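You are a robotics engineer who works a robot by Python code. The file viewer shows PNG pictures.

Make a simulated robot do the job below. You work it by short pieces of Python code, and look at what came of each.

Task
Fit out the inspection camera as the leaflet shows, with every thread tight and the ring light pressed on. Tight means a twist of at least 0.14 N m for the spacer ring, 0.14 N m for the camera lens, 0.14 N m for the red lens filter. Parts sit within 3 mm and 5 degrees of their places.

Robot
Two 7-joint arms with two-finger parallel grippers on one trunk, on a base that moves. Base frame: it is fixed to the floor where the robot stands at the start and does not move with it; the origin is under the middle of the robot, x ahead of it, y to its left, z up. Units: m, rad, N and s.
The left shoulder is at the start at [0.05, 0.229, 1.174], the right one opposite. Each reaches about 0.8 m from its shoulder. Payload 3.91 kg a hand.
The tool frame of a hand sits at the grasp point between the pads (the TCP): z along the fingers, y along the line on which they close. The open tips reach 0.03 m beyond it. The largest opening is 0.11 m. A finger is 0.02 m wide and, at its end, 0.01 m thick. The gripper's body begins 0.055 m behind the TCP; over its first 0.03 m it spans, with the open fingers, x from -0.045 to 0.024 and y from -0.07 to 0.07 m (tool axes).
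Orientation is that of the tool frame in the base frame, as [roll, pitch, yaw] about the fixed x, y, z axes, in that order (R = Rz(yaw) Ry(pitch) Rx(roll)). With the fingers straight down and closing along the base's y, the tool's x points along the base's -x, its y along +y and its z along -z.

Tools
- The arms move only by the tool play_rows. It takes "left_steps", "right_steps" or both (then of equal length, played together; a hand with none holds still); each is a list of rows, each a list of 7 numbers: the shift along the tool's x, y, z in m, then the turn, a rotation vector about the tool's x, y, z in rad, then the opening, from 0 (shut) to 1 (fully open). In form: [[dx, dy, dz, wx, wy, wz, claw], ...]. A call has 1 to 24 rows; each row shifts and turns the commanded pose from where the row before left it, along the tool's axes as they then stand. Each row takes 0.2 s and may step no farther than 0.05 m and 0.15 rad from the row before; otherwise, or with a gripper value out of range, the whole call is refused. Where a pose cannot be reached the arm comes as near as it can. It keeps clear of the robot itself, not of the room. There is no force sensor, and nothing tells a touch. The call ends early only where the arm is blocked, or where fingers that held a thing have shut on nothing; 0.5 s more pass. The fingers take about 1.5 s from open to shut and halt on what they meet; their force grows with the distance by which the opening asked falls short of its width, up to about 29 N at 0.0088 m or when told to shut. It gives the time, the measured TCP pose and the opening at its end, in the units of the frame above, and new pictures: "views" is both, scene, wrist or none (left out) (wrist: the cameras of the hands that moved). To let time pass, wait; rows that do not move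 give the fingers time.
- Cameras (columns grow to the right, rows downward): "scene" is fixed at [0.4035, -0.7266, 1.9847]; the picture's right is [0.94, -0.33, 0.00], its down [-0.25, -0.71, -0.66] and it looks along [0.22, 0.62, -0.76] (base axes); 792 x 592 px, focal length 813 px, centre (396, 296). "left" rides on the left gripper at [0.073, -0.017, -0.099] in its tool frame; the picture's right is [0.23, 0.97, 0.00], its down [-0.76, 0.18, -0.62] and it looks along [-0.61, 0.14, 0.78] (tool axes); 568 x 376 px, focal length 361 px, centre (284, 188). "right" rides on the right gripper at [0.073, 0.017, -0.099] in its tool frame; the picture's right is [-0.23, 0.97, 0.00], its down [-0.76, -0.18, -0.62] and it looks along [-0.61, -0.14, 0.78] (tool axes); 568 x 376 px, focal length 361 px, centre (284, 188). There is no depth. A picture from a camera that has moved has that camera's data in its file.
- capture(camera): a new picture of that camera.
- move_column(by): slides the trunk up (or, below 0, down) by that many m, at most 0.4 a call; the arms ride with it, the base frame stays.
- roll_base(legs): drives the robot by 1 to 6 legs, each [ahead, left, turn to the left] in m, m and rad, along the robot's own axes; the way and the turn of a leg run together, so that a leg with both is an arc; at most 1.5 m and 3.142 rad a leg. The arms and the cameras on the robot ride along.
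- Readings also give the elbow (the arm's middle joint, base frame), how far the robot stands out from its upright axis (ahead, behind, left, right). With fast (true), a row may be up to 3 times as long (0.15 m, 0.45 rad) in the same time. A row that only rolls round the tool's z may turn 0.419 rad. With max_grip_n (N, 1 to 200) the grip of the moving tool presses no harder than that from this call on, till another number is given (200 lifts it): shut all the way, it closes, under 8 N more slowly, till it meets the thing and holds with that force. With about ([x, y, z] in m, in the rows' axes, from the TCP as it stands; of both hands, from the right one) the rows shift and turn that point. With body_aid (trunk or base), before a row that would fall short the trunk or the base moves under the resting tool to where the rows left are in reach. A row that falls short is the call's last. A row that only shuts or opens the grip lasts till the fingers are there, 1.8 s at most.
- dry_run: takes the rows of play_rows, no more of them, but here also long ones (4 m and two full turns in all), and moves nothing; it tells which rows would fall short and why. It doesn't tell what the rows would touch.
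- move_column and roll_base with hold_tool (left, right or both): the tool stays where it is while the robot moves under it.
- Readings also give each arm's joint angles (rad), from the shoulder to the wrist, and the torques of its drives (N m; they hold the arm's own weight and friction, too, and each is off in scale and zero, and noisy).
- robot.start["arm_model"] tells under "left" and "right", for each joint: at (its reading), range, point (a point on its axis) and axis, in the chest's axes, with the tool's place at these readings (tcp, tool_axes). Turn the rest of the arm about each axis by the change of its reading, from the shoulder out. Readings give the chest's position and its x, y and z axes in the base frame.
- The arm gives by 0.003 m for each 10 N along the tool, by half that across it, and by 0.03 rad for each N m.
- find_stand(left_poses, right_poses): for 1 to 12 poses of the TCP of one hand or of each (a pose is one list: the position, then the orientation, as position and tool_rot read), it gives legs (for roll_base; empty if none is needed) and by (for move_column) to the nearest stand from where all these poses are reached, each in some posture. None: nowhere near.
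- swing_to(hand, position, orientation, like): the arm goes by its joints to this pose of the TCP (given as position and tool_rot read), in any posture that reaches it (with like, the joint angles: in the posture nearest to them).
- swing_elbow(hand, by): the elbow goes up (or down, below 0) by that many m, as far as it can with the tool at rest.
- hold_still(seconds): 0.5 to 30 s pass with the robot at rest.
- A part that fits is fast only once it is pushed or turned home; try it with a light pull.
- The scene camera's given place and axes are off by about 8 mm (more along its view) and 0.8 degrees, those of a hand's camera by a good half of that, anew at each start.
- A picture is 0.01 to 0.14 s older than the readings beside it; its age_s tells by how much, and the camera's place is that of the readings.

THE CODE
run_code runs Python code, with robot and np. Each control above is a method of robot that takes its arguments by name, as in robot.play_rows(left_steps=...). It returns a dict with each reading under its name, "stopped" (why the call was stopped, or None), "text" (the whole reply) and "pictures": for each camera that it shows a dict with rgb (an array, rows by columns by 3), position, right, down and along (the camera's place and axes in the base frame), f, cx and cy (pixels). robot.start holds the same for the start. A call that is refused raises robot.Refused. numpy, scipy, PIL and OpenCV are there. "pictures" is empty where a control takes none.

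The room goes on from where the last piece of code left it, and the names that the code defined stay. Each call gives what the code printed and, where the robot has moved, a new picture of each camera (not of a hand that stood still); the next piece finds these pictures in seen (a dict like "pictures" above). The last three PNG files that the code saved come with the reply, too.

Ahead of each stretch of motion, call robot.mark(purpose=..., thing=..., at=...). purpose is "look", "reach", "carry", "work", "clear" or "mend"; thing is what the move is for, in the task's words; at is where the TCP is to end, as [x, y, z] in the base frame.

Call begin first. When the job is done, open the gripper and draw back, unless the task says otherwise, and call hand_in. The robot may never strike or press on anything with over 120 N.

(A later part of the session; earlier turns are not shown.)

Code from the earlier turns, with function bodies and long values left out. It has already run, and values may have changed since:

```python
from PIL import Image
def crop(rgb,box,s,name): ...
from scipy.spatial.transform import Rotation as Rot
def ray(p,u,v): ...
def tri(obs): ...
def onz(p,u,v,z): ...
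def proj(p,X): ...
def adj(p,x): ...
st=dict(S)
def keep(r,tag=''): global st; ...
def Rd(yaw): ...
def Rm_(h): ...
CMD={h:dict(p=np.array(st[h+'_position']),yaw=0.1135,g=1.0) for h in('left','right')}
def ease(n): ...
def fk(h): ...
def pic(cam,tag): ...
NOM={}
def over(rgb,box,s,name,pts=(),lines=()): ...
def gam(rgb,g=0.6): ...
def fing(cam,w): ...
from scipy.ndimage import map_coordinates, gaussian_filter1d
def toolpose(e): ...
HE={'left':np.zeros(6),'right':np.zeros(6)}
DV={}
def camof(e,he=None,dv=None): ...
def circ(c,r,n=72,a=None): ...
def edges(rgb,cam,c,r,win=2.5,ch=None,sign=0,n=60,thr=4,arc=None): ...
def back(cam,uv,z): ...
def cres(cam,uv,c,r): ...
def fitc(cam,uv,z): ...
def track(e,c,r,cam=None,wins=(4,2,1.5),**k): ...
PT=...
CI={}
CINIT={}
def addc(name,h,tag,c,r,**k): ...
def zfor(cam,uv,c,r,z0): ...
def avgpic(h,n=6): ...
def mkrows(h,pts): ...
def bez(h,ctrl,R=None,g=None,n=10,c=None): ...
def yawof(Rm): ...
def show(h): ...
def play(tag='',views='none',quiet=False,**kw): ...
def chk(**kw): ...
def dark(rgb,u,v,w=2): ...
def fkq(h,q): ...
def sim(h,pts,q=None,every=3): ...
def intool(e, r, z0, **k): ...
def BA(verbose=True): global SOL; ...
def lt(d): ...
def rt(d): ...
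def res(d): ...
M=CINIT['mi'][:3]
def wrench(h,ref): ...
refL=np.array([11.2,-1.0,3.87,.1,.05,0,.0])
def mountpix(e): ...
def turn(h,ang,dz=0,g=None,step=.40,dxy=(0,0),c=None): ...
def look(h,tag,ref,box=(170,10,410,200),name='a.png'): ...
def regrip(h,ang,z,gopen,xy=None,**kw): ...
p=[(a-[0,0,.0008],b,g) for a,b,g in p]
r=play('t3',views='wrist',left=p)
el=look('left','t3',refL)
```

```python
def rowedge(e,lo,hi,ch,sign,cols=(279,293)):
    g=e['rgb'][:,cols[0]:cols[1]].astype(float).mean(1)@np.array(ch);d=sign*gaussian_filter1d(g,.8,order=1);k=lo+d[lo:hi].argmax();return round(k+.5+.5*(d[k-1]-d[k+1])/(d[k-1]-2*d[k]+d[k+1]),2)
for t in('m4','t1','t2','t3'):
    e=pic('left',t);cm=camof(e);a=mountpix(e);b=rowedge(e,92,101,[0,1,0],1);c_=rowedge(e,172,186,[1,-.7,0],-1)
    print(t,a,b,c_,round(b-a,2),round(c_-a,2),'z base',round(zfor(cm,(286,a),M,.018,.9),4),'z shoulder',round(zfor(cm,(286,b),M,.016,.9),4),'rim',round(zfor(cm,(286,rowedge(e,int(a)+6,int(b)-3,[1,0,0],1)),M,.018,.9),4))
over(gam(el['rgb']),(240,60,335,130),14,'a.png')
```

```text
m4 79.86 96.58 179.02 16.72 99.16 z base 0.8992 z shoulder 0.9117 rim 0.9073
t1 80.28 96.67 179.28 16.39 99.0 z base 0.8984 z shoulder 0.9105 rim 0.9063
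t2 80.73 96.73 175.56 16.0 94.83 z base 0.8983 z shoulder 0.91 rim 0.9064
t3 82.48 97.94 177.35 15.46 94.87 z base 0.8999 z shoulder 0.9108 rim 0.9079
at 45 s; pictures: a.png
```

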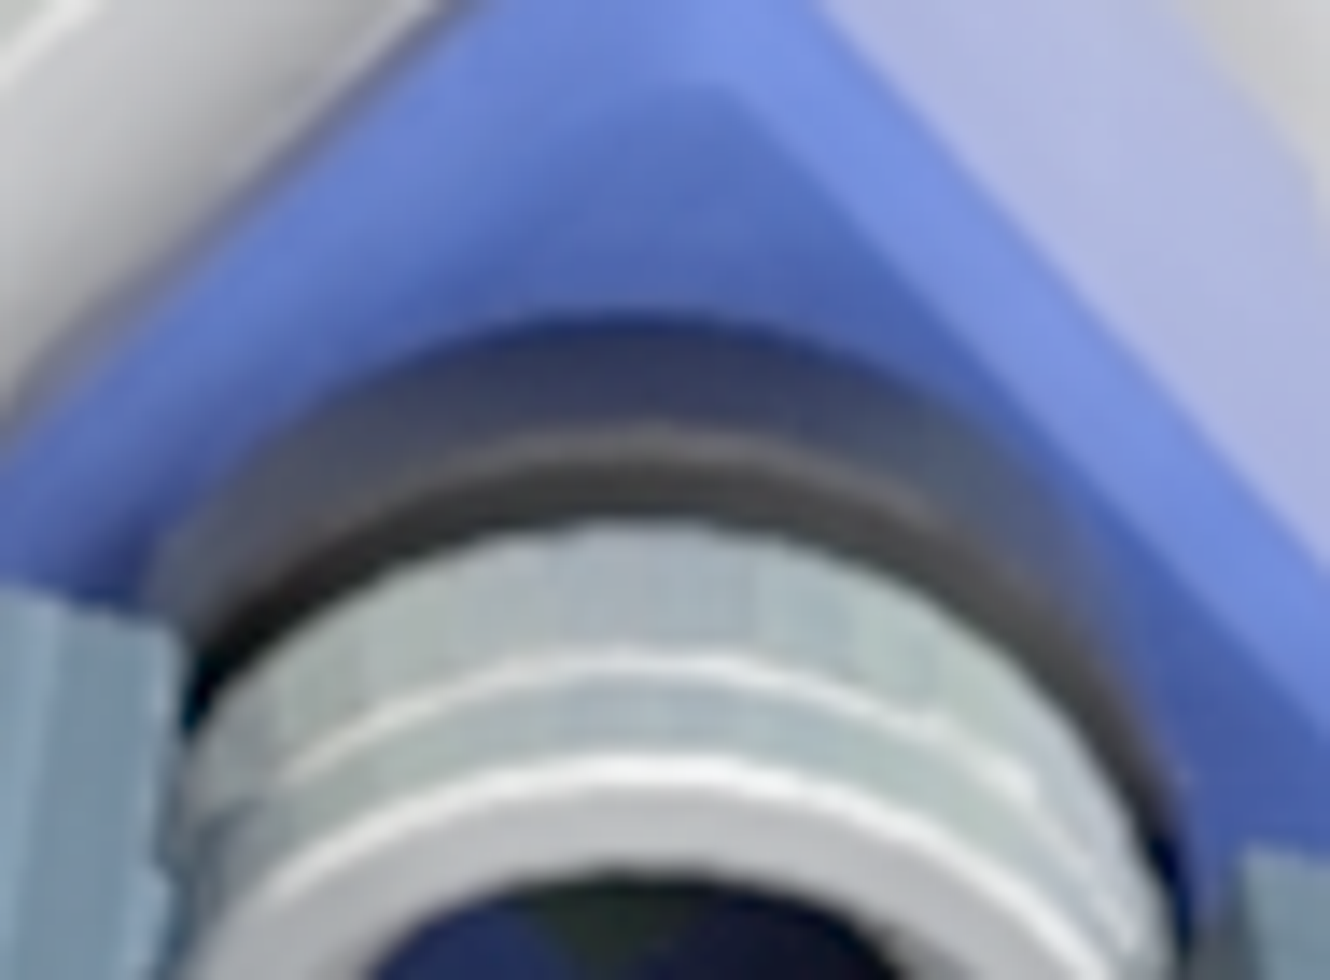

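```python
def gap(t):
    e=pic('left',t);a=mountpix(e);b=rowedge(e,92,103,[0,1,0],1);print('   gap px',round(b-a,2),b)
r=regrip('left',5.75,.9425,.38,quiet=True)
assert not r['stopped']
p=turn('left',5.75,dz=-.0008,step=.419);p=[(a-[0,0,.0005],b,g) for a,b,g in p]
r=play('t4',views='wrist',left=p);el=look('left','t4',refL);gap('t4')
```

```text
left t 53.5 cmd [0.6595 0.262  0.9412] yaw 2.293 err mm [0.7 0.4 0. ] fk [ 0.9 -2.1  0.2] rot [-0.0012 -0.0032 -0.0056] w 0.0305 
  q [1.693, 0.857, -1.857, 2.107, 1.536, -1.361, -2.868] tq [10.29, -2.38, 3.08, 1.39, 0.73, 0.06, -0.08] elb [0.5149, 0.5178, 1.1924] chest z 1.1729
   wrench [-1.97 -3.75 -1.65  0.36  0.24 -0.08] pix 83.22 tool [0.6603 0.2611 0.9406]
   gap px 14.84 98.06
at 53 s; pictures: scene, a.png
```

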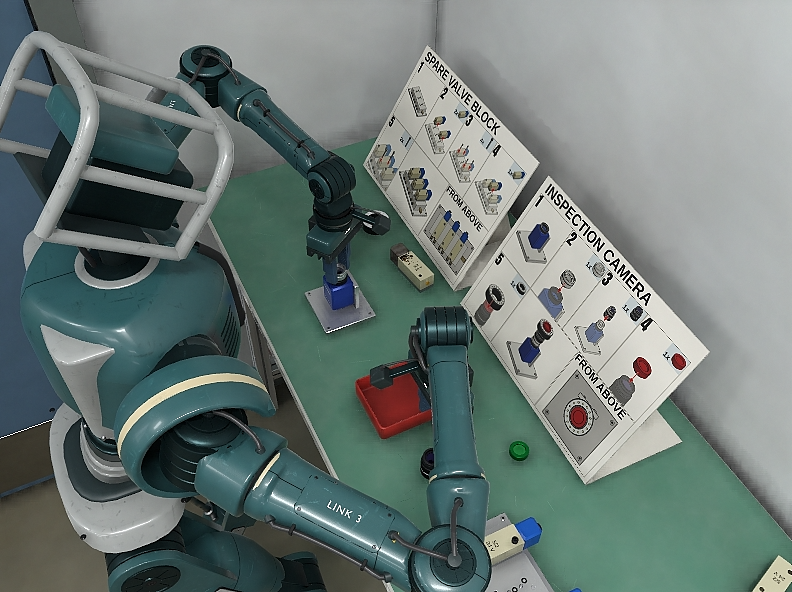

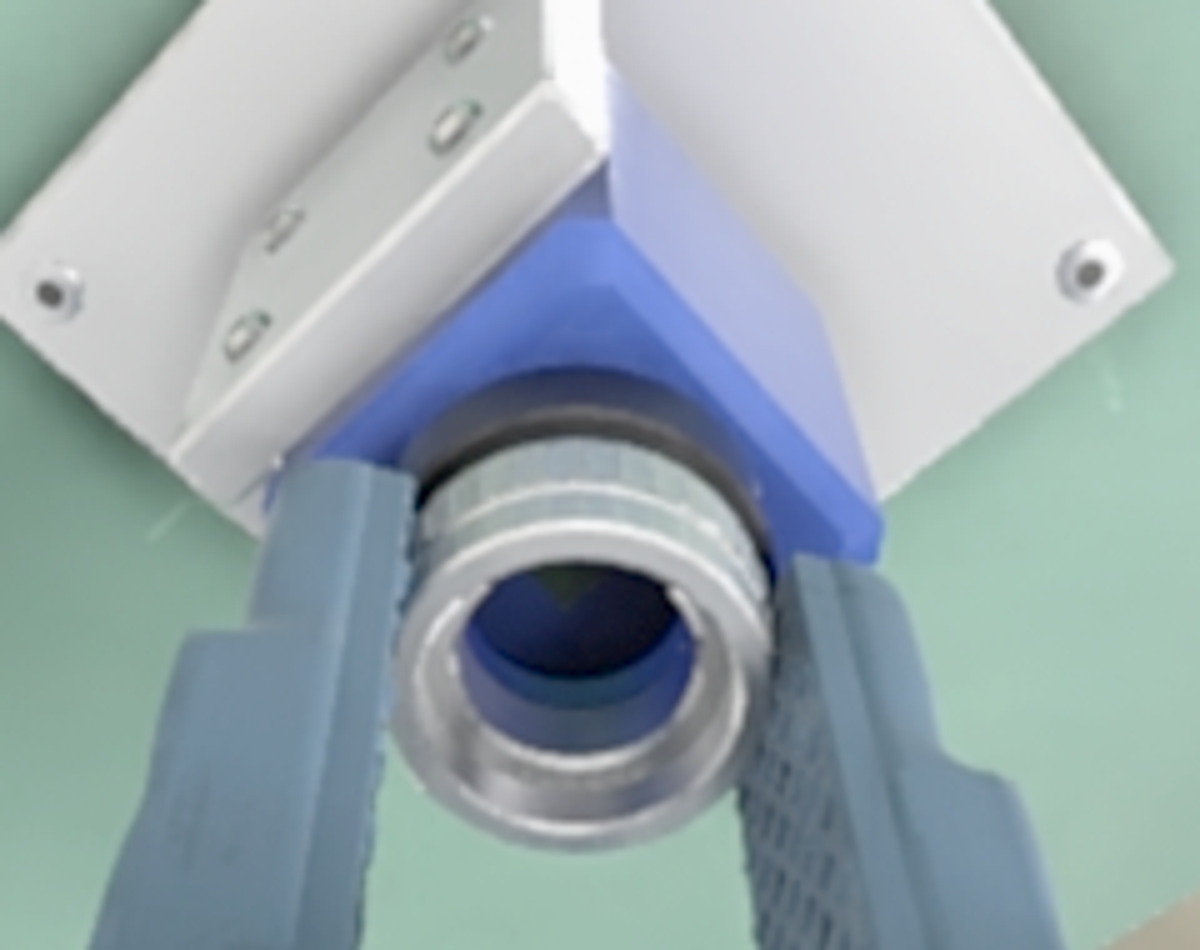

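```python
T0={'left':-.04,'right':-.11};SG={'left':-1,'right':1}
def twist(h): return SG[h]*(st[h+'_joint torques'][6]-T0[h])
def stroke(h,tag,total=5.75,parts=2,dz=-.0008,lim=.15):
    for k in range(parts):
        r=play(tag,views='wrist',quiet=True,**{h:turn(h,total/parts,dz=dz/parts,step=.419)})
        print('   part',k,'twist',round(twist(h),2),'q7',st[h+'_joint angles'][6],'w',st[h+'_grip_width'])
        if twist(h)>lim or r['stopped']: break
    show(h);return twist(h)>lim or bool(r['stopped'])
r=regrip('left',5.75,.9412,.38,quiet=True)
assert not r['stopped']
stroke('left','t5');el=look('left','t5',refL);gap('t5')
```

```text
part 0 twist 0.05 q7 0.009 w 0.0305
   part 1 twist 0.05 q7 -2.869 w 0.0305
left t 62.0 cmd [0.6595 0.262  0.9404] yaw 2.293 err mm [ 0.6 -1.  -0.8] fk [ 1.9 -0.8 -0.8] rot [-0.0019 -0.0024 -0.0056] w 0.0305 
  q [1.679, 0.859, -1.852, 2.103, 1.529, -1.361, -2.869] tq [9.62, -1.36, 3.58, 1.18, 0.74, 0.17, -0.09] elb [0.5146, 0.5202, 1.1919] chest z 1.1743
   wrench [-2.55 -1.16 -0.86 -0.25  0.1  -0.09] pix 84.28 tool [0.6606 0.261  0.9397]
   gap px 14.31 98.59
at 62 s; pictures: scene, a.png
```

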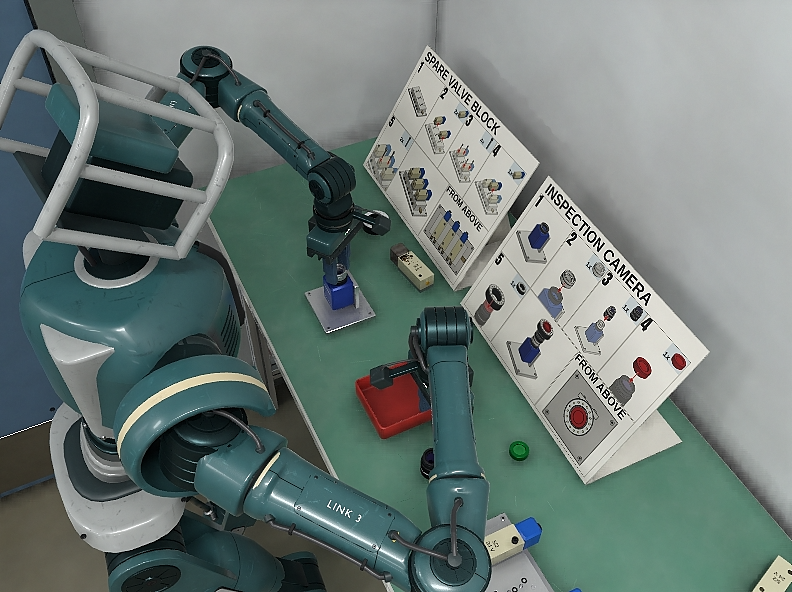

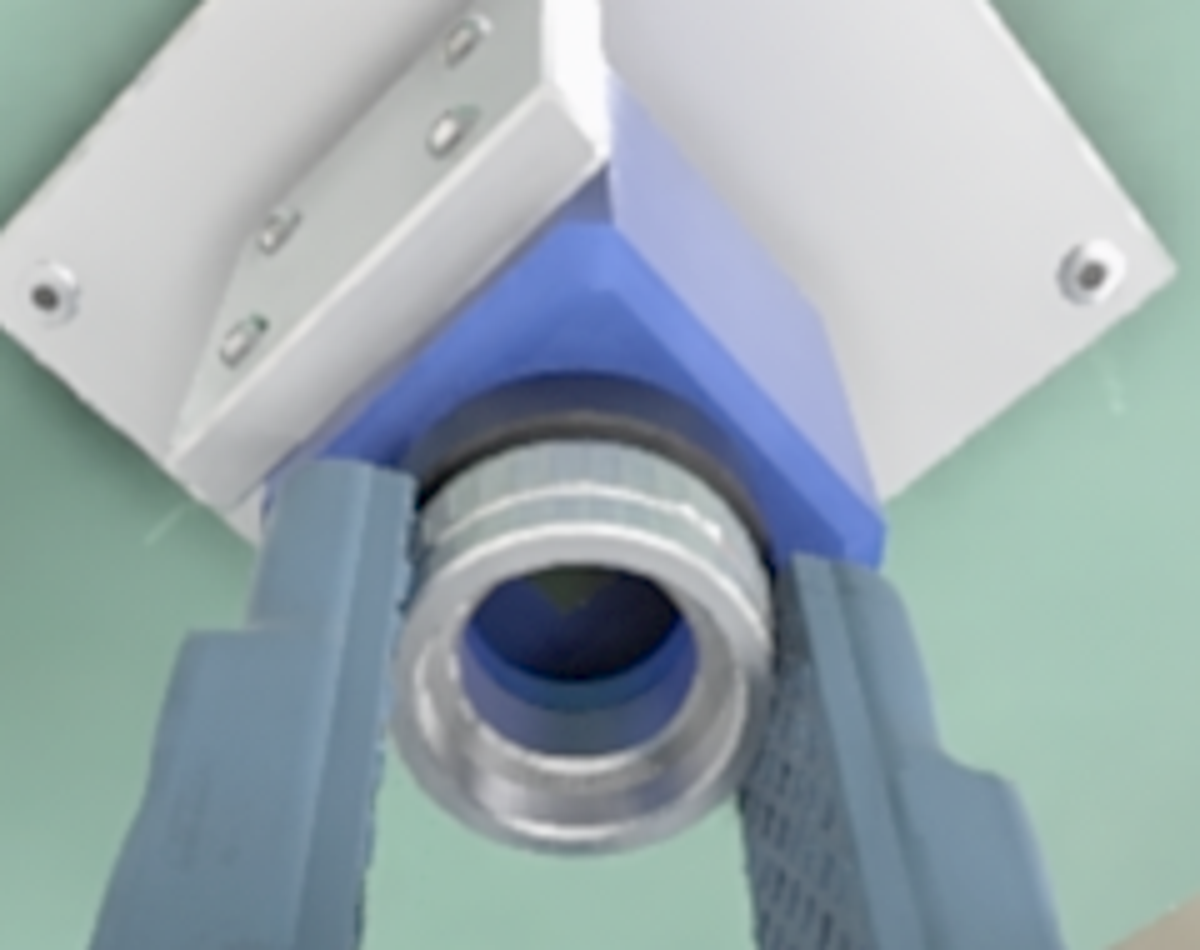

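```python
r=regrip('left',5.75,.9412,.38,xy=(.6598,.2618),quiet=True)
assert not r['stopped']
stroke('left','t6',parts=3,dz=-.0005);el=look('left','t6',refL);gap('t6')
```

```text
part 0 twist 0.2 q7 0.969 w 0.031
left t 68.3 cmd [0.6598 0.2618 0.941 ] yaw -0.157 err mm [ 0.  -0.5 -1.6] fk [-1.3  1.2 -2.2] rot [0.0014 0.0048 0.0031] w 0.031 
  q [1.646, 0.86, -1.819, 2.098, 1.518, -1.386, 0.969] tq [11.88, -2.06, 4.47, 0.23, -0.12, 0.31, -0.24] elb [0.5157, 0.5193, 1.1855] chest z 1.1751
   wrench [ 1.85 -2.51  0.55  0.25  0.1  -0.24] pix 83.8 tool [0.6591 0.262  0.939 ]
   gap px 14.17 97.97
at 68 s; pictures: scene, left, a.png
```

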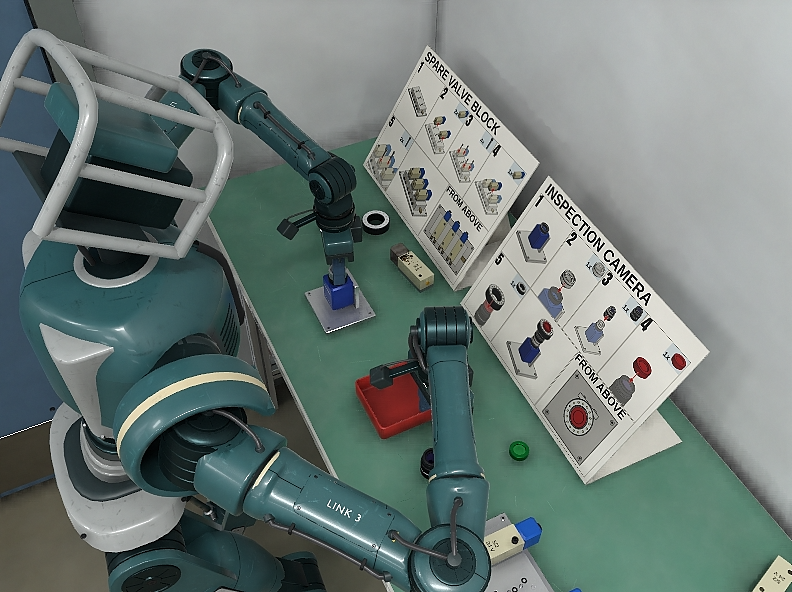

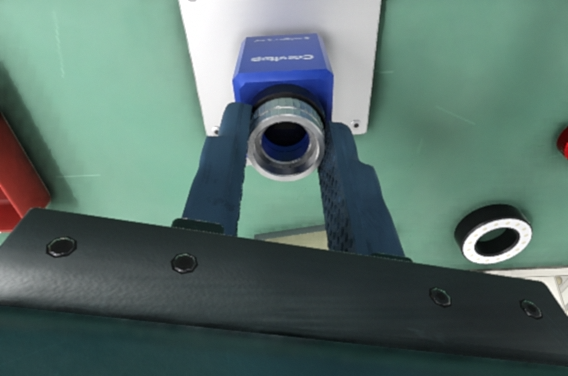

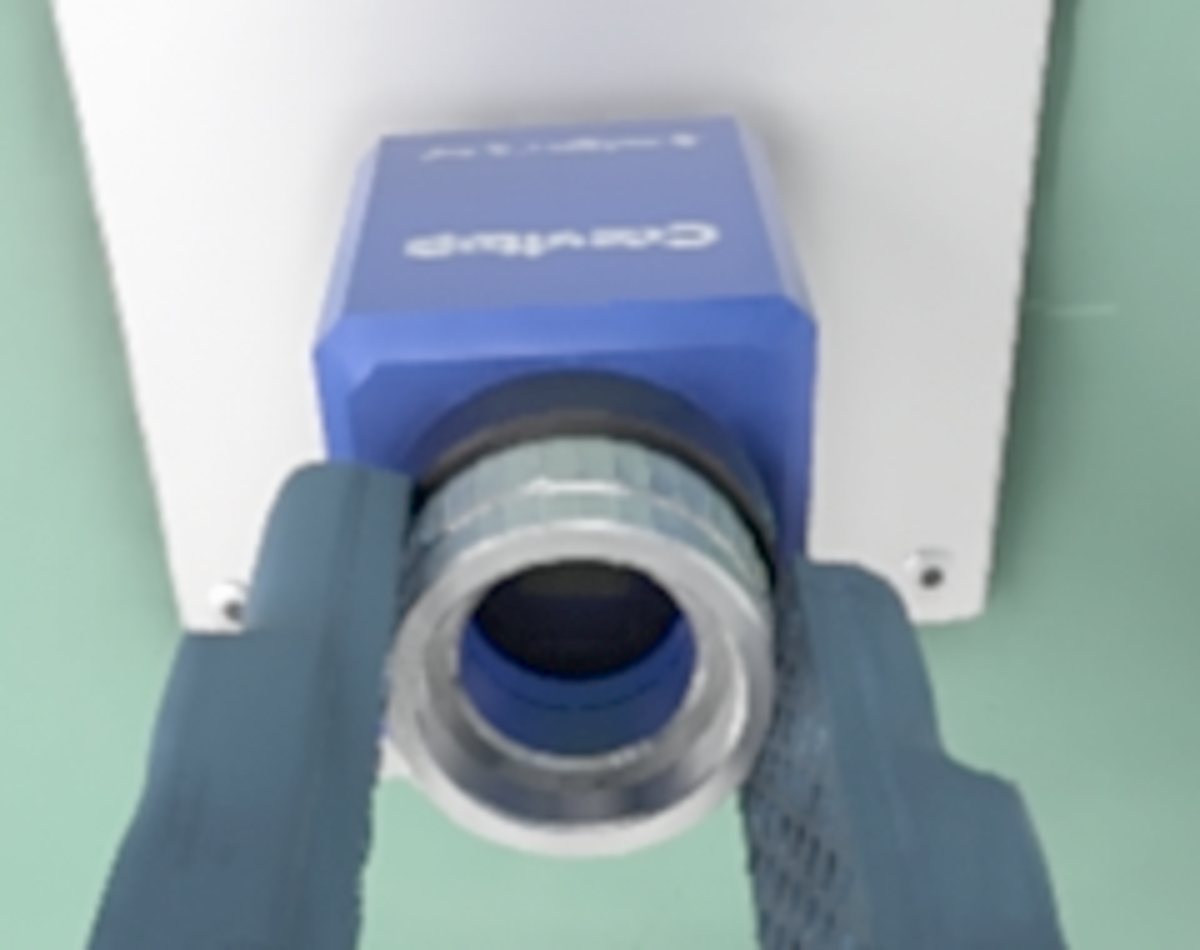

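```python
c=CMD['left']
r=play('t7',views='wrist',left=[(c['p'],c['R'],0.)]+turn('left',.3,step=.1),max_grip_n=22);print('twist',twist('left'));el=look('left','t7',refL);gap('t7')
def unwrap(e,c,r,z0,z1,a0,a1):
    cm=camof(e);a=np.radians(np.linspace(a0,a1,900));z=np.linspace(z1,z0,140)
    X=np.stack([c[0]+r*np.cos(a)[None]+0*z[:,None],c[1]+r*np.sin(a)[None]+0*z[:,None],z[:,None]+0*a[None]],-1);uv=proj(cm,X)
    return np.stack([map_coordinates(e['rgb'][...,k].astype(float),[uv[...,1]-.5,uv[...,0]-.5],order=3) for k in range(3)],-1).clip(0,255).astype(np.uint8)
Image.fromarray(np.concatenate([unwrap(pic('left',t),M,.016,.904,.924,115,235) for t in('t6','t7')])).save('b.png')
```

```text
left t 69.5 cmd [0.6598 0.2618 0.941 ] yaw -0.457 err mm [ 0.2 -0.6 -1.7] fk [ 0.2 -0.2 -2.3] rot [0.0032 0.0051 0.0061] w 0.0313 
  q [1.674, 0.859, -1.838, 2.101, 1.536, -1.377, 0.672] tq [11.18, -2.98, 4.0, 1.34, 0.29, 0.28, -0.37] elb [0.515, 0.5182, 1.1902] chest z 1.1712
twist 0.33
   wrench [-0.34 -4.83 -0.26  0.53  0.1  -0.37] pix 83.47 tool [0.6599 0.2615 0.9389]
   gap px 14.09 97.56
at 69 s; pictures: scene, left, a.png, b.png
```

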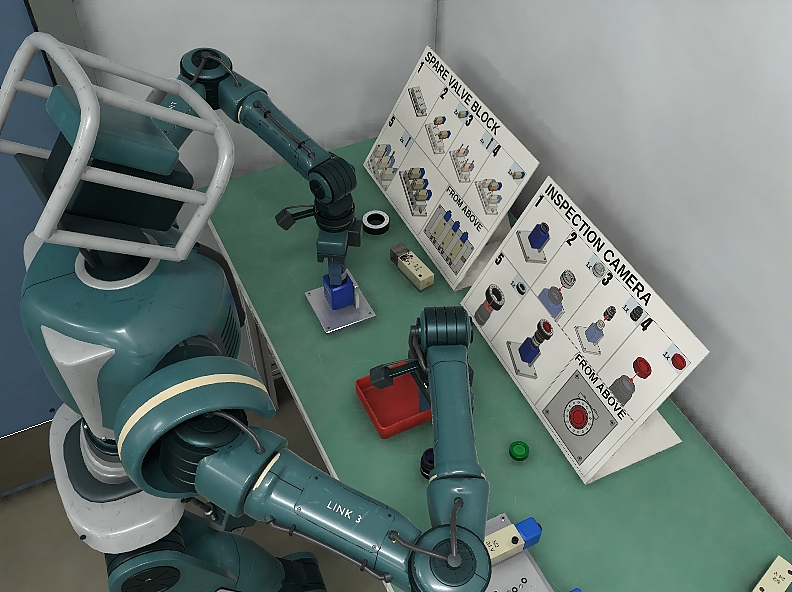

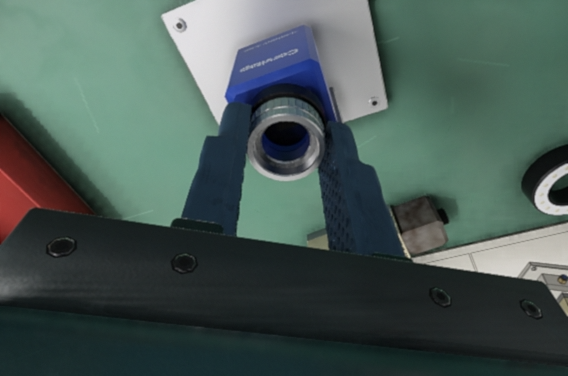

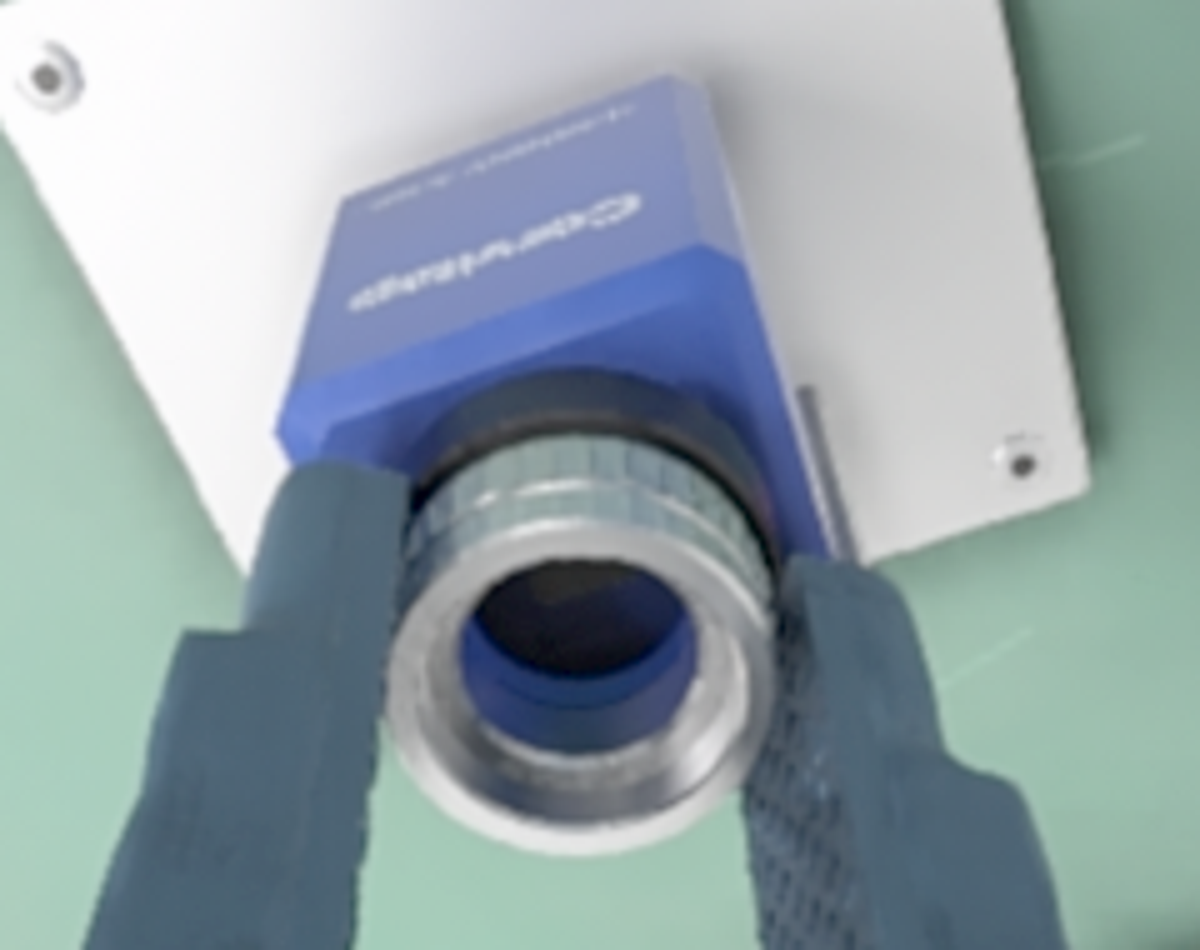

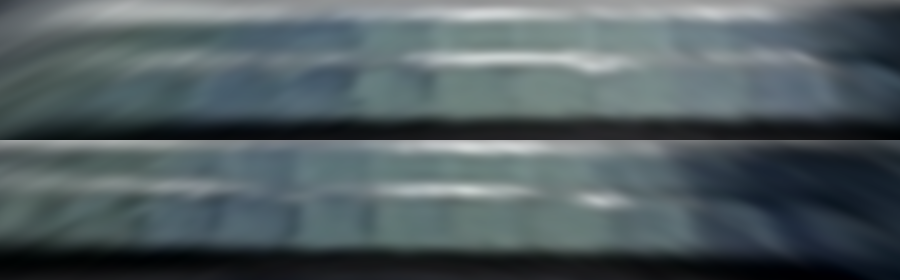

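```python
for t in('m3','t1','t2','t3','t6','t7'):
    e=pic('left',t);cm=camof(e)
    for n in('nr','nl','fr','fl'):
        u,v=proj(cm,SOL['X'][n])
        if 5<u<560 and 5<v<200 and (u<208 or u>352):
            a=dark(e['rgb'],u,v,3)
            if np.hypot(a[0]-u,a[1]-v)<2.5: PT[n].append(('left',t,*a))
e=pic('left','t2');addc('red','left','t2',onz(camof(e),27,188,.83),.0155,ch=[1,-1,0],sign=-1,arc=[(10,150)])
addc('red','left','h1',CINIT['red'][:3],.0155,ch=[1,-1,0],sign=-1,arc=[(-90,100)])
addc('rl','left','t6',CINIT['rl'][:3],.0276,ch=[1,0,0],sign=-1,thr=20)
BA()
e=pic('right','h3');cm=camof(e);c=CINIT['lens'][:3]
over(gam(e['rgb']),(50,160,170,280),8,'a.png',lines=[proj(cm,circ([*c[:2],z],r_)) for z,r_ in((c[2],.0157),(c[2]-.013,.018),(.8235,.018))])
e=pic('left','t2');cm=camof(e);c=CINIT['red']
over(gam(e['rgb']),(0,150,70,220),12,'b.png',lines=[proj(cm,circ([*c[:2],z],r_)) for z,r_ in((c[2],c[3]),(c[2]-.008,c[3]))])
e=pic('left','t6');cm=camof(e);c=CINIT['rl']
over(gam(e['rgb']),(440,190,550,280),9,'c.png',lines=[proj(cm,circ([*c[:2],z],r_)) for z,r_ in((c[2],c[3]),(.8188,.028),(c[2],.0165))])
```

```text
red left t2 21 [0.6986 0.4823 0.83  ] 0.01576 rms 0.09
red left h1 32 [0.6991 0.4781 0.83  ] 0.01598 rms 0.06
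rl left t6 60 [0.7952 0.4523 0.8374] 0.02763 rms 0.21
cost 65.4 fg [-0.3   0.88  0.05] [0.05 0.09 0.2 ]
left [  4.1  -2.4  -7.  -11.2  -4.8   8.6] +- [0.3 0.2 0.4 1.1 1.6 1.1]
right [ 2.1  0.7 -4.7 -3.2 -5.7  0.2] +- [0.3 0.2 0.4 1.3 1.7 1.1]
nr [0.623  0.2106 0.8306] [0.3 0.2 0.6]
nl [0.6122 0.3037 0.8308] [0.4 0.4 1. ]
fr [0.7064 0.2201 0.8307] [0.4 0.5 1. ]
vf [ 0.7698 -0.2368  0.8288] [0.7 0.8 1.4]
fl [0.6957 0.3135 0.8306] [0.2 0.3 0.7]
vn [ 0.6667 -0.2493  0.8275] [0.7 1.  1.9]
sp [ 0.8552 -0.2555  0.8382  0.016 ] [0.56 0.33 1.01 0.1 ]
rl [0.7954 0.4526 0.8374 0.0276] [0.48 0.47 0.77 0.09]
sp2 [ 0.7952 -0.0535  0.8338  0.0159] [0.36 0.51 1.13 0.11]
sp2i [ 0.7951 -0.0533  0.8386  0.0098] [0.35 0.5  1.1  0.08]
mi [0.6596 0.2621 0.9064 0.013 ] [0.27 0.31 0.73 0.09]
lens [ 0.6975 -0.1215  0.8656  0.013 ] [0.33 0.37 0.58 0.06]
red [0.6984 0.4781 0.8329 0.0158] [0.4  0.5  0.89 0.23]
at 69 s; pictures: a.png, b.png, c.png
```

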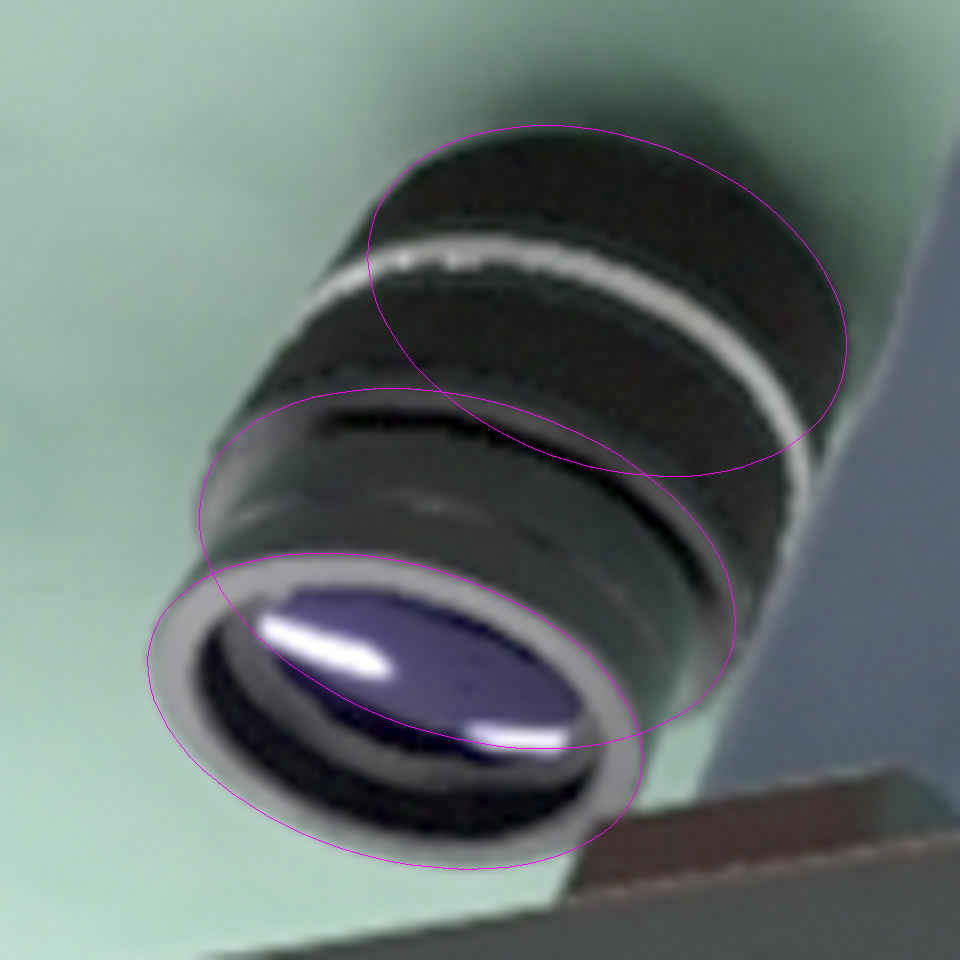

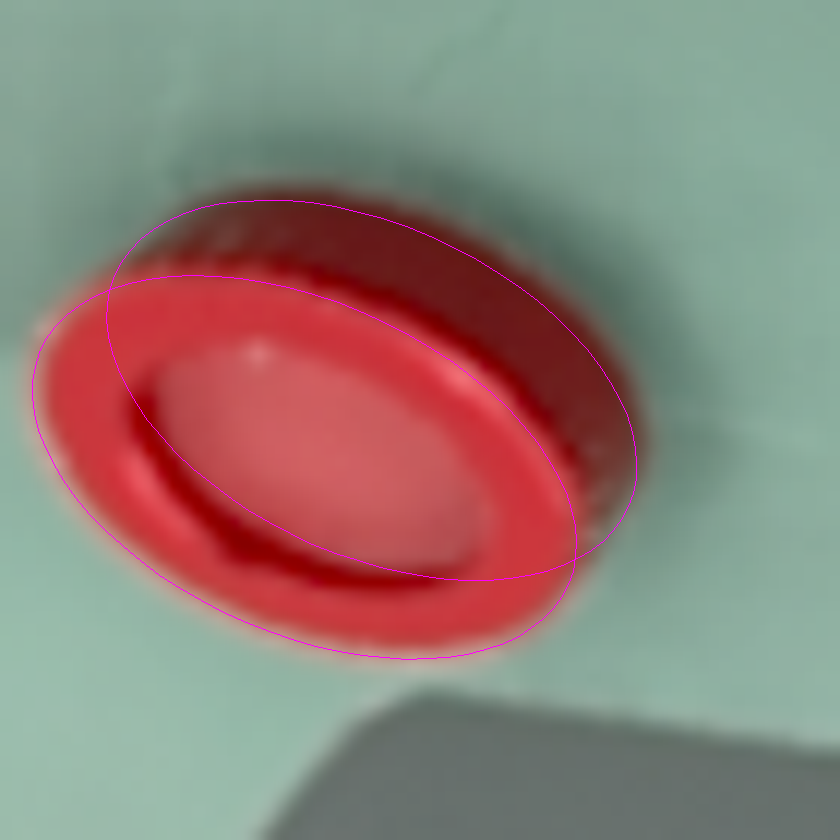

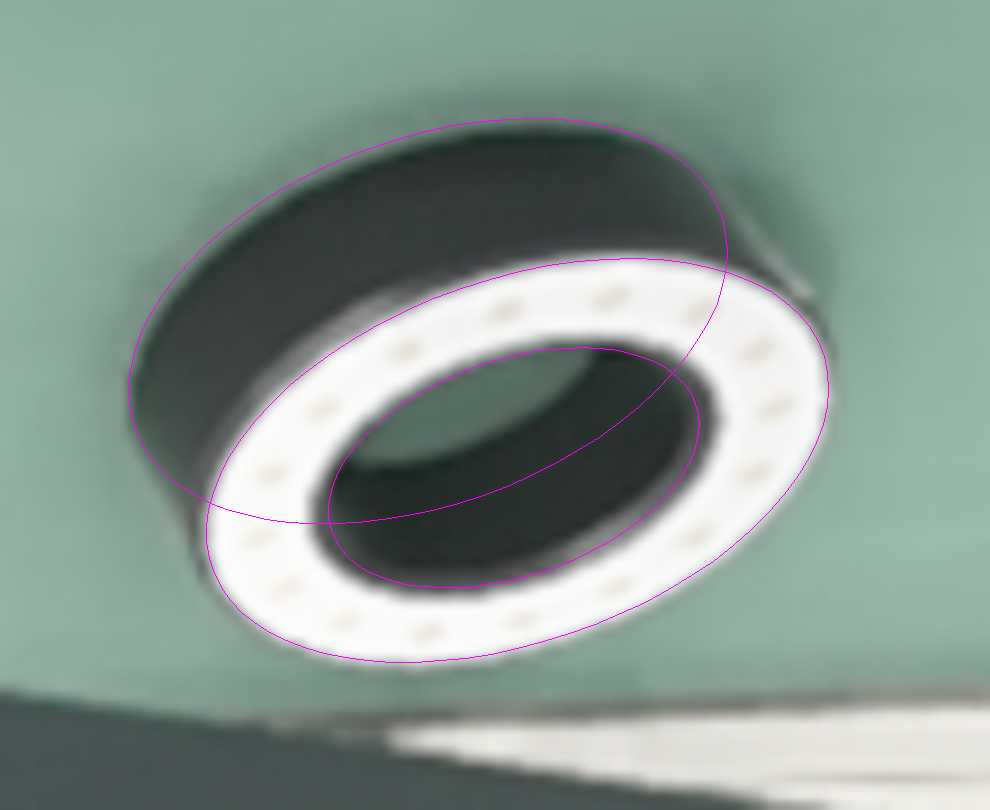

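```python
M=CINIT['mi'][:3].copy();c=CMD['left']
robot.mark(purpose='clear',thing='spacer ring',at=[.70,.485,.96])
pl=[(c['p'],c['R'],.47)];pl+=bez('left',[[.66,.262,1.01],[.665,.30,1.01],[.70,.485,.96]],R=Rd(.113),n=12,c=pl[0])
c=CMD['right'];pr=[(c['p'],c['R'],c['g'])]*4+bez('right',[[.6972,-.1218,.8595]],g=.47,n=9)
chk(left=pl,right=pr)
r=play('h5',views='wrist',left=pl[:4],right=pr[:4],quiet=True) if False else None
r=play('h5',views='wrist',left=pl,max_grip_n=200)
robot.mark(purpose='reach',thing='camera lens',at=[.6975,-.1215,.86])
r=play('h5',views='wrist',right=bez('right',[[.6972,-.1218,.8595]],g=.47,n=6))
er=pic('right','h5');er['rgb']=avgpic('right',4);camR=adj(NOM['right'],HE['right']);camof(er)
zl=er['tp'][0][2]-CINIT['lens'][2]
c,uv=intool(er,.013,zl,ch=[1,0,0],sign=1,thr=3);print(c,fitc(camR,uv,zl),'kin',er['tp'][1].T@(CINIT['lens'][:3]-er['tp'][0]))
over(gam(er['rgb']),(190,70,390,230),6,'a.png',pts=uv)
```

```text
left 13 max step 0.0296 0.063
right 13 max step 0.0187 0.0
every row is in reach
left t 73.0 cmd [0.7   0.485 0.96 ] yaw 0.113 err mm [-0.2 -0.1 -2.2] fk [ 2.  -0.2 -0.3] rot [-0.0053  0.0064 -0.0044] w 0.0513 
  q [1.698, 1.223, -1.815, 1.698, 1.604, -1.445, 0.461] tq [11.05, -2.82, 4.17, 0.03, 0.18, -0.1, 0.05] elb [0.4156, 0.5665, 1.1877] chest z 1.1768
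right t 74.6 cmd [ 0.6972 -0.1218  0.8595] yaw 0.113 err mm [-0.4  0.3 -0.7] fk [1.  1.1 1.4] rot [0.0025 0.0013 0.0016] w 0.0516 
  q [1.047, 0.927, -1.388, 2.056, -1.955, 1.499, -2.03] tq [11.48, 1.02, 7.35, 2.32, -0.13, -0.21, -0.06] elb [0.5807, -0.3976, 1.0758] chest z 1.1768
[-0.00123105 -0.00013903 -0.00491768] (array([-4.62855557e-04,  4.28717714e-05, -5.91519071e-03]), np.float64(0.01286974749209845)) kin [ 2.38065542e-04  8.52864172e-06 -5.91516021e-03]
at 75 s; pictures: scene, right, left, a.png
```

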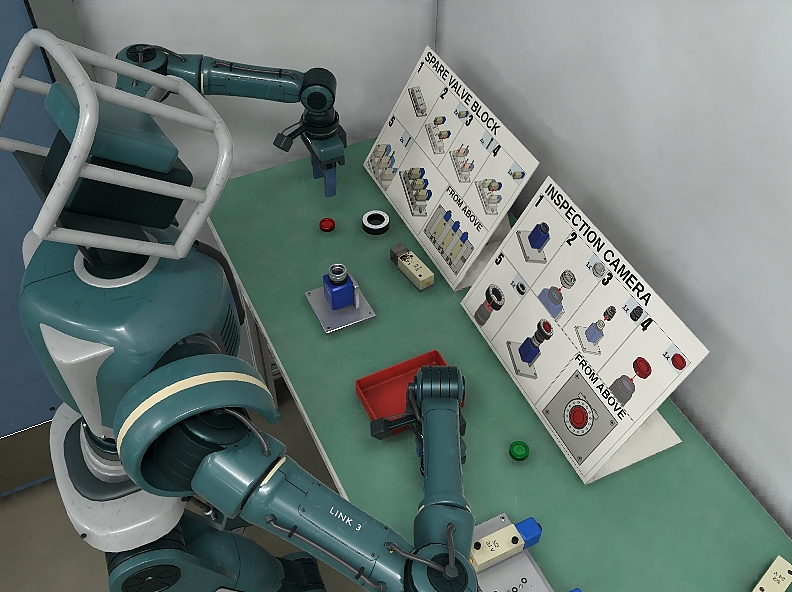

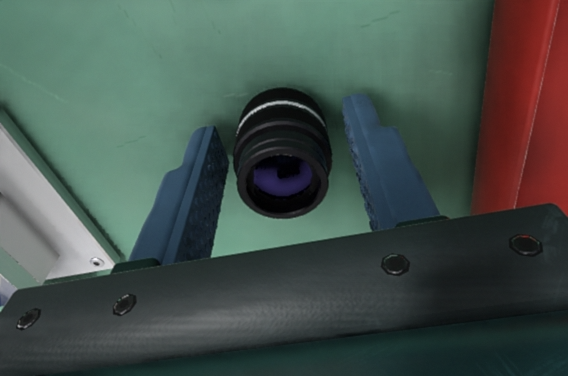

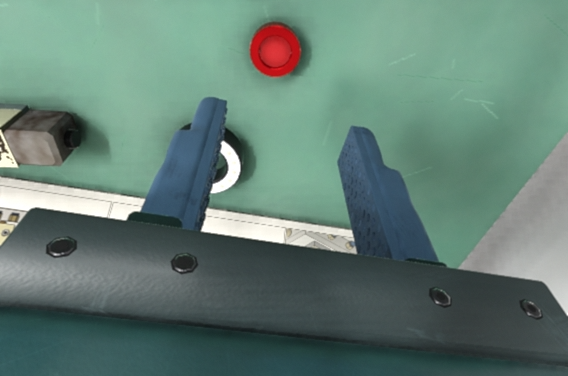

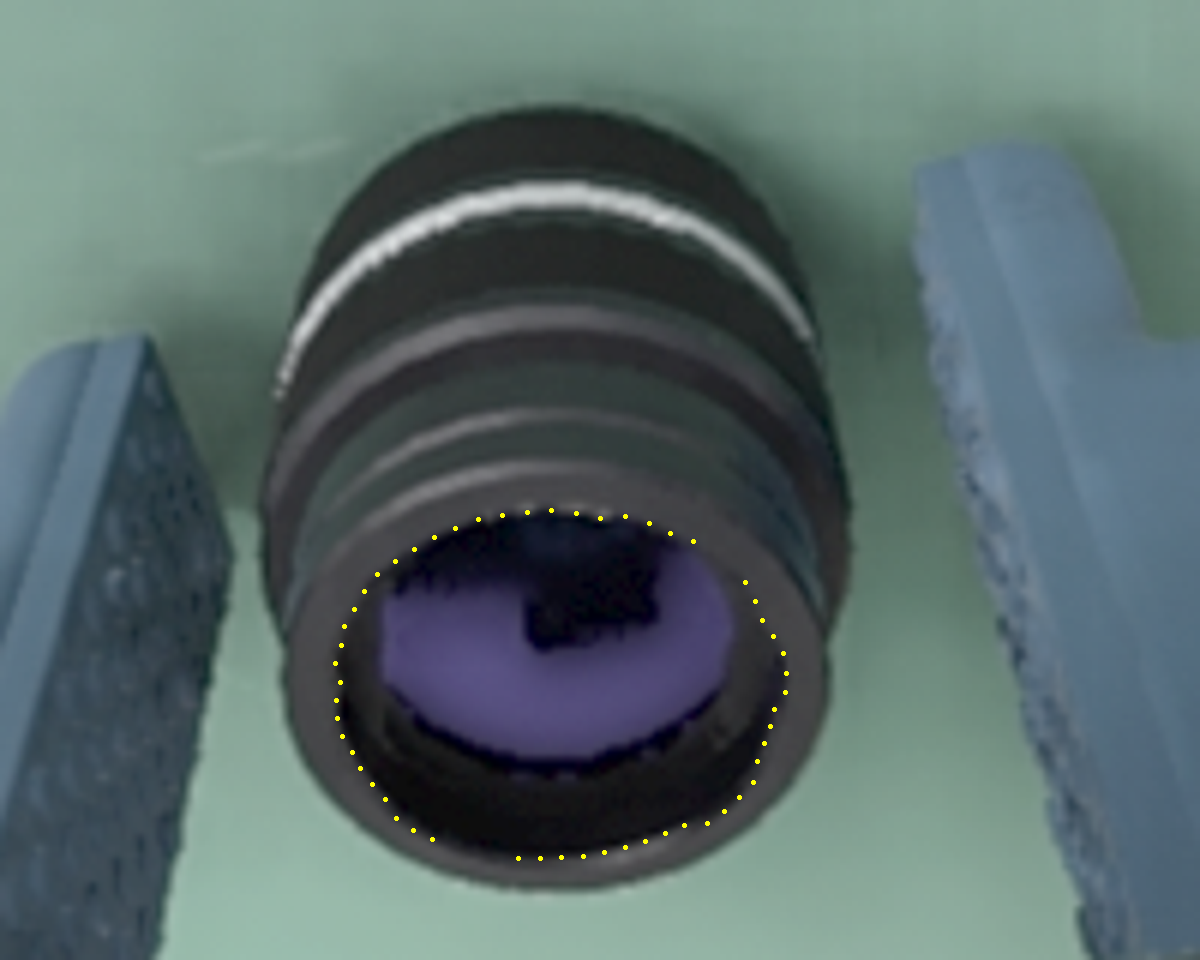

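```python
CI['lens'][('right','h5')]=uv
c=CMD['right']
r=play('g5',views='wrist',right=[(c['p'],c['R'],0.)],max_grip_n=200)
assert .033<st['right_grip_width']<.038
p=bez('right',[[.698,-.122,1.02],[.68,.0,1.05],[.6596,.262,1.025]],R=Rd(1.12),n=19);chk(right=p);sim('right',p,every=9)
robot.mark(purpose='carry',thing='camera lens',at=[.6596,.262,.962])
r=play('m5',views='wrist',right=p)
er=pic('right','m5');er['rgb']=avgpic('right',4);cm=camof(er)
over(gam(er['rgb']),(170,10,410,230),5,'a.png',lines=[proj(cm,circ(M+[0,0,.015],.0159))])
```

```text
right t 75.3 cmd [ 0.6972 -0.1218  0.8595] yaw 0.113 err mm [-0.5 -0.1  1.2] fk [0.9 0.2 2.3] rot [0.0025 0.0013 0.0016] w 0.0357 
  q [1.047, 0.93, -1.386, 2.059, -1.955, 1.501, -2.03] tq [11.47, 1.34, 7.22, 2.79, -0.03, -0.2, -0.09] elb [0.5805, -0.3992, 1.0772] chest z 1.1768
right 19 max step 0.0344 0.071
every row is in reach
right 0 [ 1.07  0.93 -1.38  2.08 -1.93  1.52 -2.05] [ 0.58  -0.398  1.083] 0.0
right 9 [ 1.42  0.41 -1.28  1.95 -1.61  1.84 -2.16] [ 0.678 -0.253  1.139] 0.0
right 18 [ 1.52 -0.32 -1.38  1.2  -1.69  1.74 -2.65] [ 0.651 -0.035  1.165] 0.0
right t 79.6 cmd [0.6596 0.262  1.025 ] yaw 1.12 err mm [ 0.1 -0.6  0.9] fk [2.1 0.3 2.2] rot [ 0.0021 -0.0003 -0.0044] w 0.0357 
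  q [1.587, -0.307, -1.452, 1.19, -1.6, 1.679, -2.649] tq [15.11, -0.99, 7.85, -0.19, 0.02, -0.15, -0.14] elb [0.6523, -0.0376, 1.1827] chest z 1.1773
at 80 s; pictures: scene, right, a.png
```

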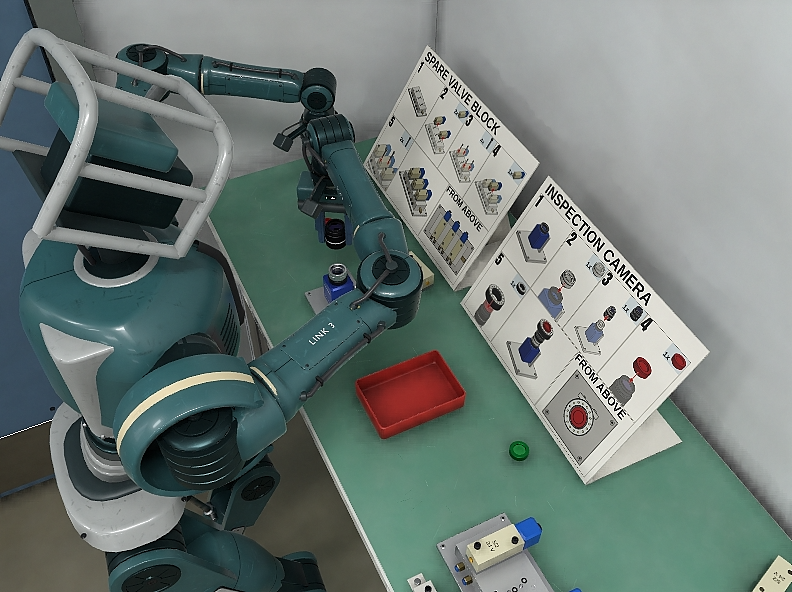

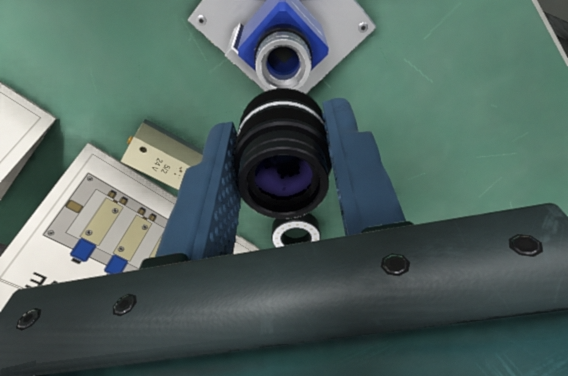

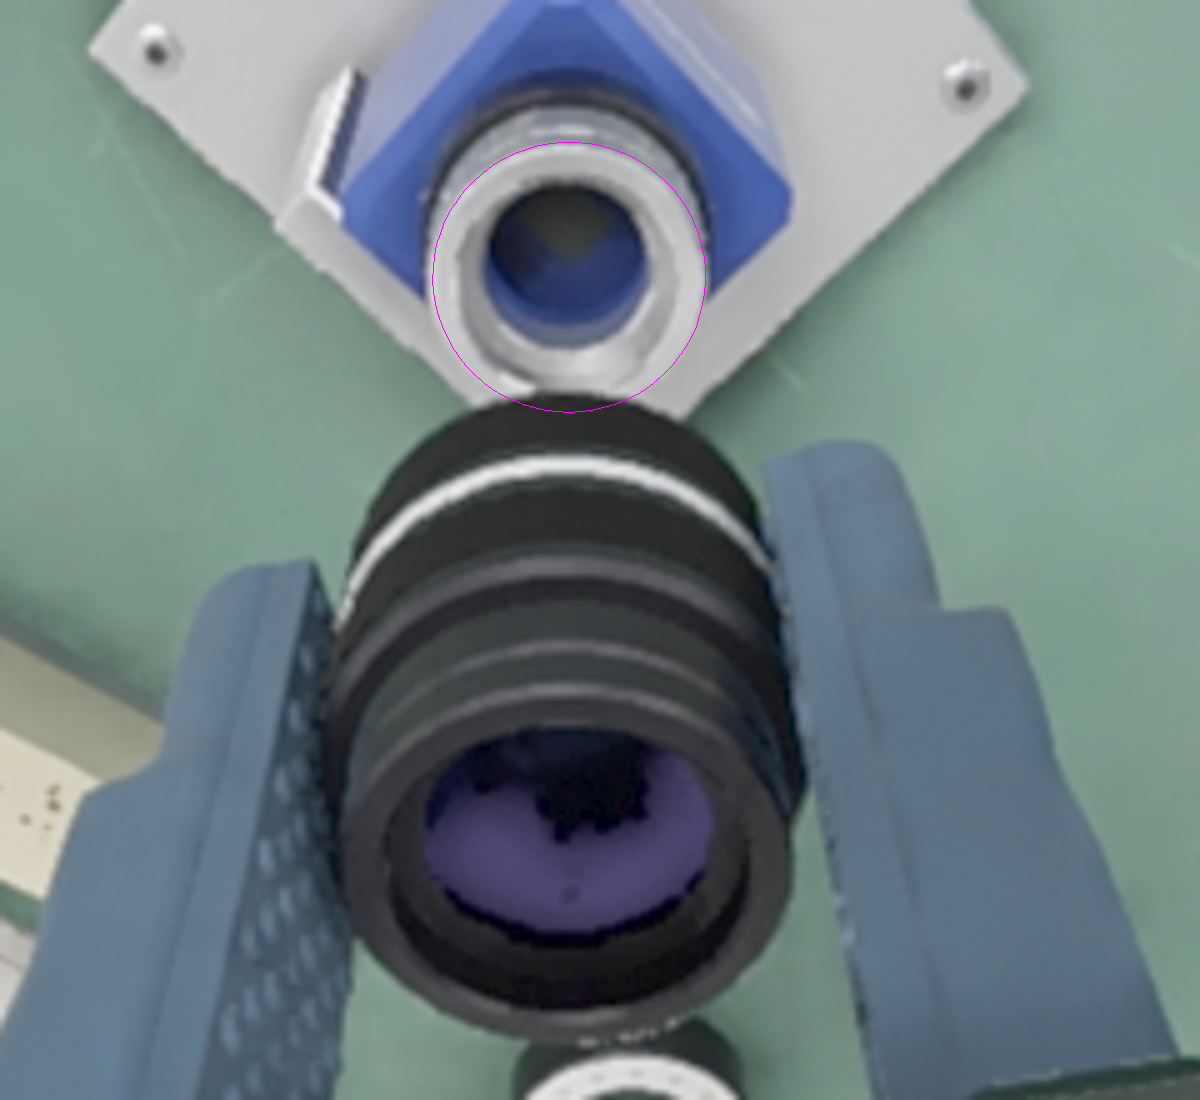

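```python
def addscrews(h,t):
    e=pic(h,t);cm=camof(e)
    for n in('nr','nl','fr','fl'):
        u,v=proj(cm,SOL['X'][n])
        if 5<u<560 and 5<v<200 and (u<205 or u>358 or v<92):
            a=dark(e['rgb'],u,v,2)
            if np.hypot(a[0]-u,a[1]-v)<2.5 and e['rgb'][int(v)-4:int(v)+5,int(u)-4:int(u)+5,0].mean()>90: PT[n].append((h,t,*a));print(n,np.round([a[0]-u,a[1]-v],1))
addscrews('right','m5')
addc('st','right','m5',M+[0,0,.015],.0159,ch=[1,0,0],sign=-1,wins=(2,1.2),arc=[(120,400)])
for t in('t6','t7'): addc('st','left',t,M+[0,0,.015],.0159,ch=[1,-.5,0],sign=-1,wins=(2.5,1.2))
addc('red','left','h5',CINIT['red'][:3],.0158,ch=[1,-1,0],sign=-1,arc=[(-90,100)])
BA()
camR=adj(NOM['right'],HE['right'])
c,uv=intool(er,.013,-.0055,ch=[1,0,0],sign=1,thr=3);print(c,fitc(camR,uv,-.0055))
print('h5 tool',pic('right','h5')['tp'][0]+DV['right','h5'][:3]);print('tool',er['tp'][0]+DV['right','m5'][:3],Rot.from_matrix(er['tp'][1]@CMD['right']['R'].T).as_rotvec()+DV['right','m5'][3:])
```

```text
nl [-0.2  1.2]
fr [-0.6  1.1]
st right m5 42 [0.6601 0.2621 0.9214] 0.016 rms 0.34
st left t6 52 [0.6597 0.262  0.9214] 0.01606 rms 0.48
st left t7 58 [0.6597 0.2618 0.9214] 0.01603 rms 0.56
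red left h5 32 [0.6993 0.4778 0.8329] 0.01596 rms 0.09
cost 89.7 fg [-0.29  0.9   0.05] [0.05 0.09 0.2 ]
left [  4.2  -2.5  -7.1 -11.5  -5.2   8.9] +- [0.3 0.2 0.3 1.  1.5 1.1]
right [ 2.2  0.6 -4.7 -3.8 -6.   0.1] +- [0.3 0.2 0.4 1.2 1.5 1. ]
nr [0.6231 0.2106 0.8308] [0.2 0.2 0.6]
nl [0.6124 0.3038 0.8311] [0.3 0.4 1. ]
fr [0.7066 0.2202 0.831 ] [0.4 0.4 0.9]
vf [ 0.7698 -0.2365  0.8291] [0.7 0.8 1.4]
fl [0.6958 0.3135 0.8308] [0.2 0.3 0.6]
vn [ 0.667  -0.2492  0.8274] [0.6 1.  1.9]
sp [ 0.8553 -0.2555  0.8381  0.016 ] [0.55 0.33 0.99 0.1 ]
rl [0.7955 0.4524 0.8377 0.0276] [0.43 0.39 0.71 0.09]
sp2 [ 0.7952 -0.0535  0.834   0.0159] [0.35 0.5  1.1  0.11]
sp2i [ 0.7952 -0.0533  0.8388  0.0098] [0.35 0.49 1.07 0.08]
mi [0.6597 0.2622 0.9066 0.013 ] [0.26 0.29 0.72 0.09]
lens [ 0.6977 -0.1213  0.8657  0.0129] [0.29 0.29 0.5  0.05]
red [0.6986 0.478  0.8332 0.0159] [0.34 0.39 0.82 0.17]
st [0.6596 0.2619 0.9218 0.016 ] [0.39 0.22 0.72 0.09]
[-0.00201124 -0.00013804 -0.00373501] (array([-0.00064719,  0.00017294, -0.0055    ]), np.float64(0.012774421826078445))
h5 tool [ 0.69727567 -0.1214268   0.85969651]
tool [0.66022275 0.26137899 1.02609158] [ 0.00310035 -0.00043879 -0.00290798]
at 80 s; pictures: none, as the robot has not moved
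```

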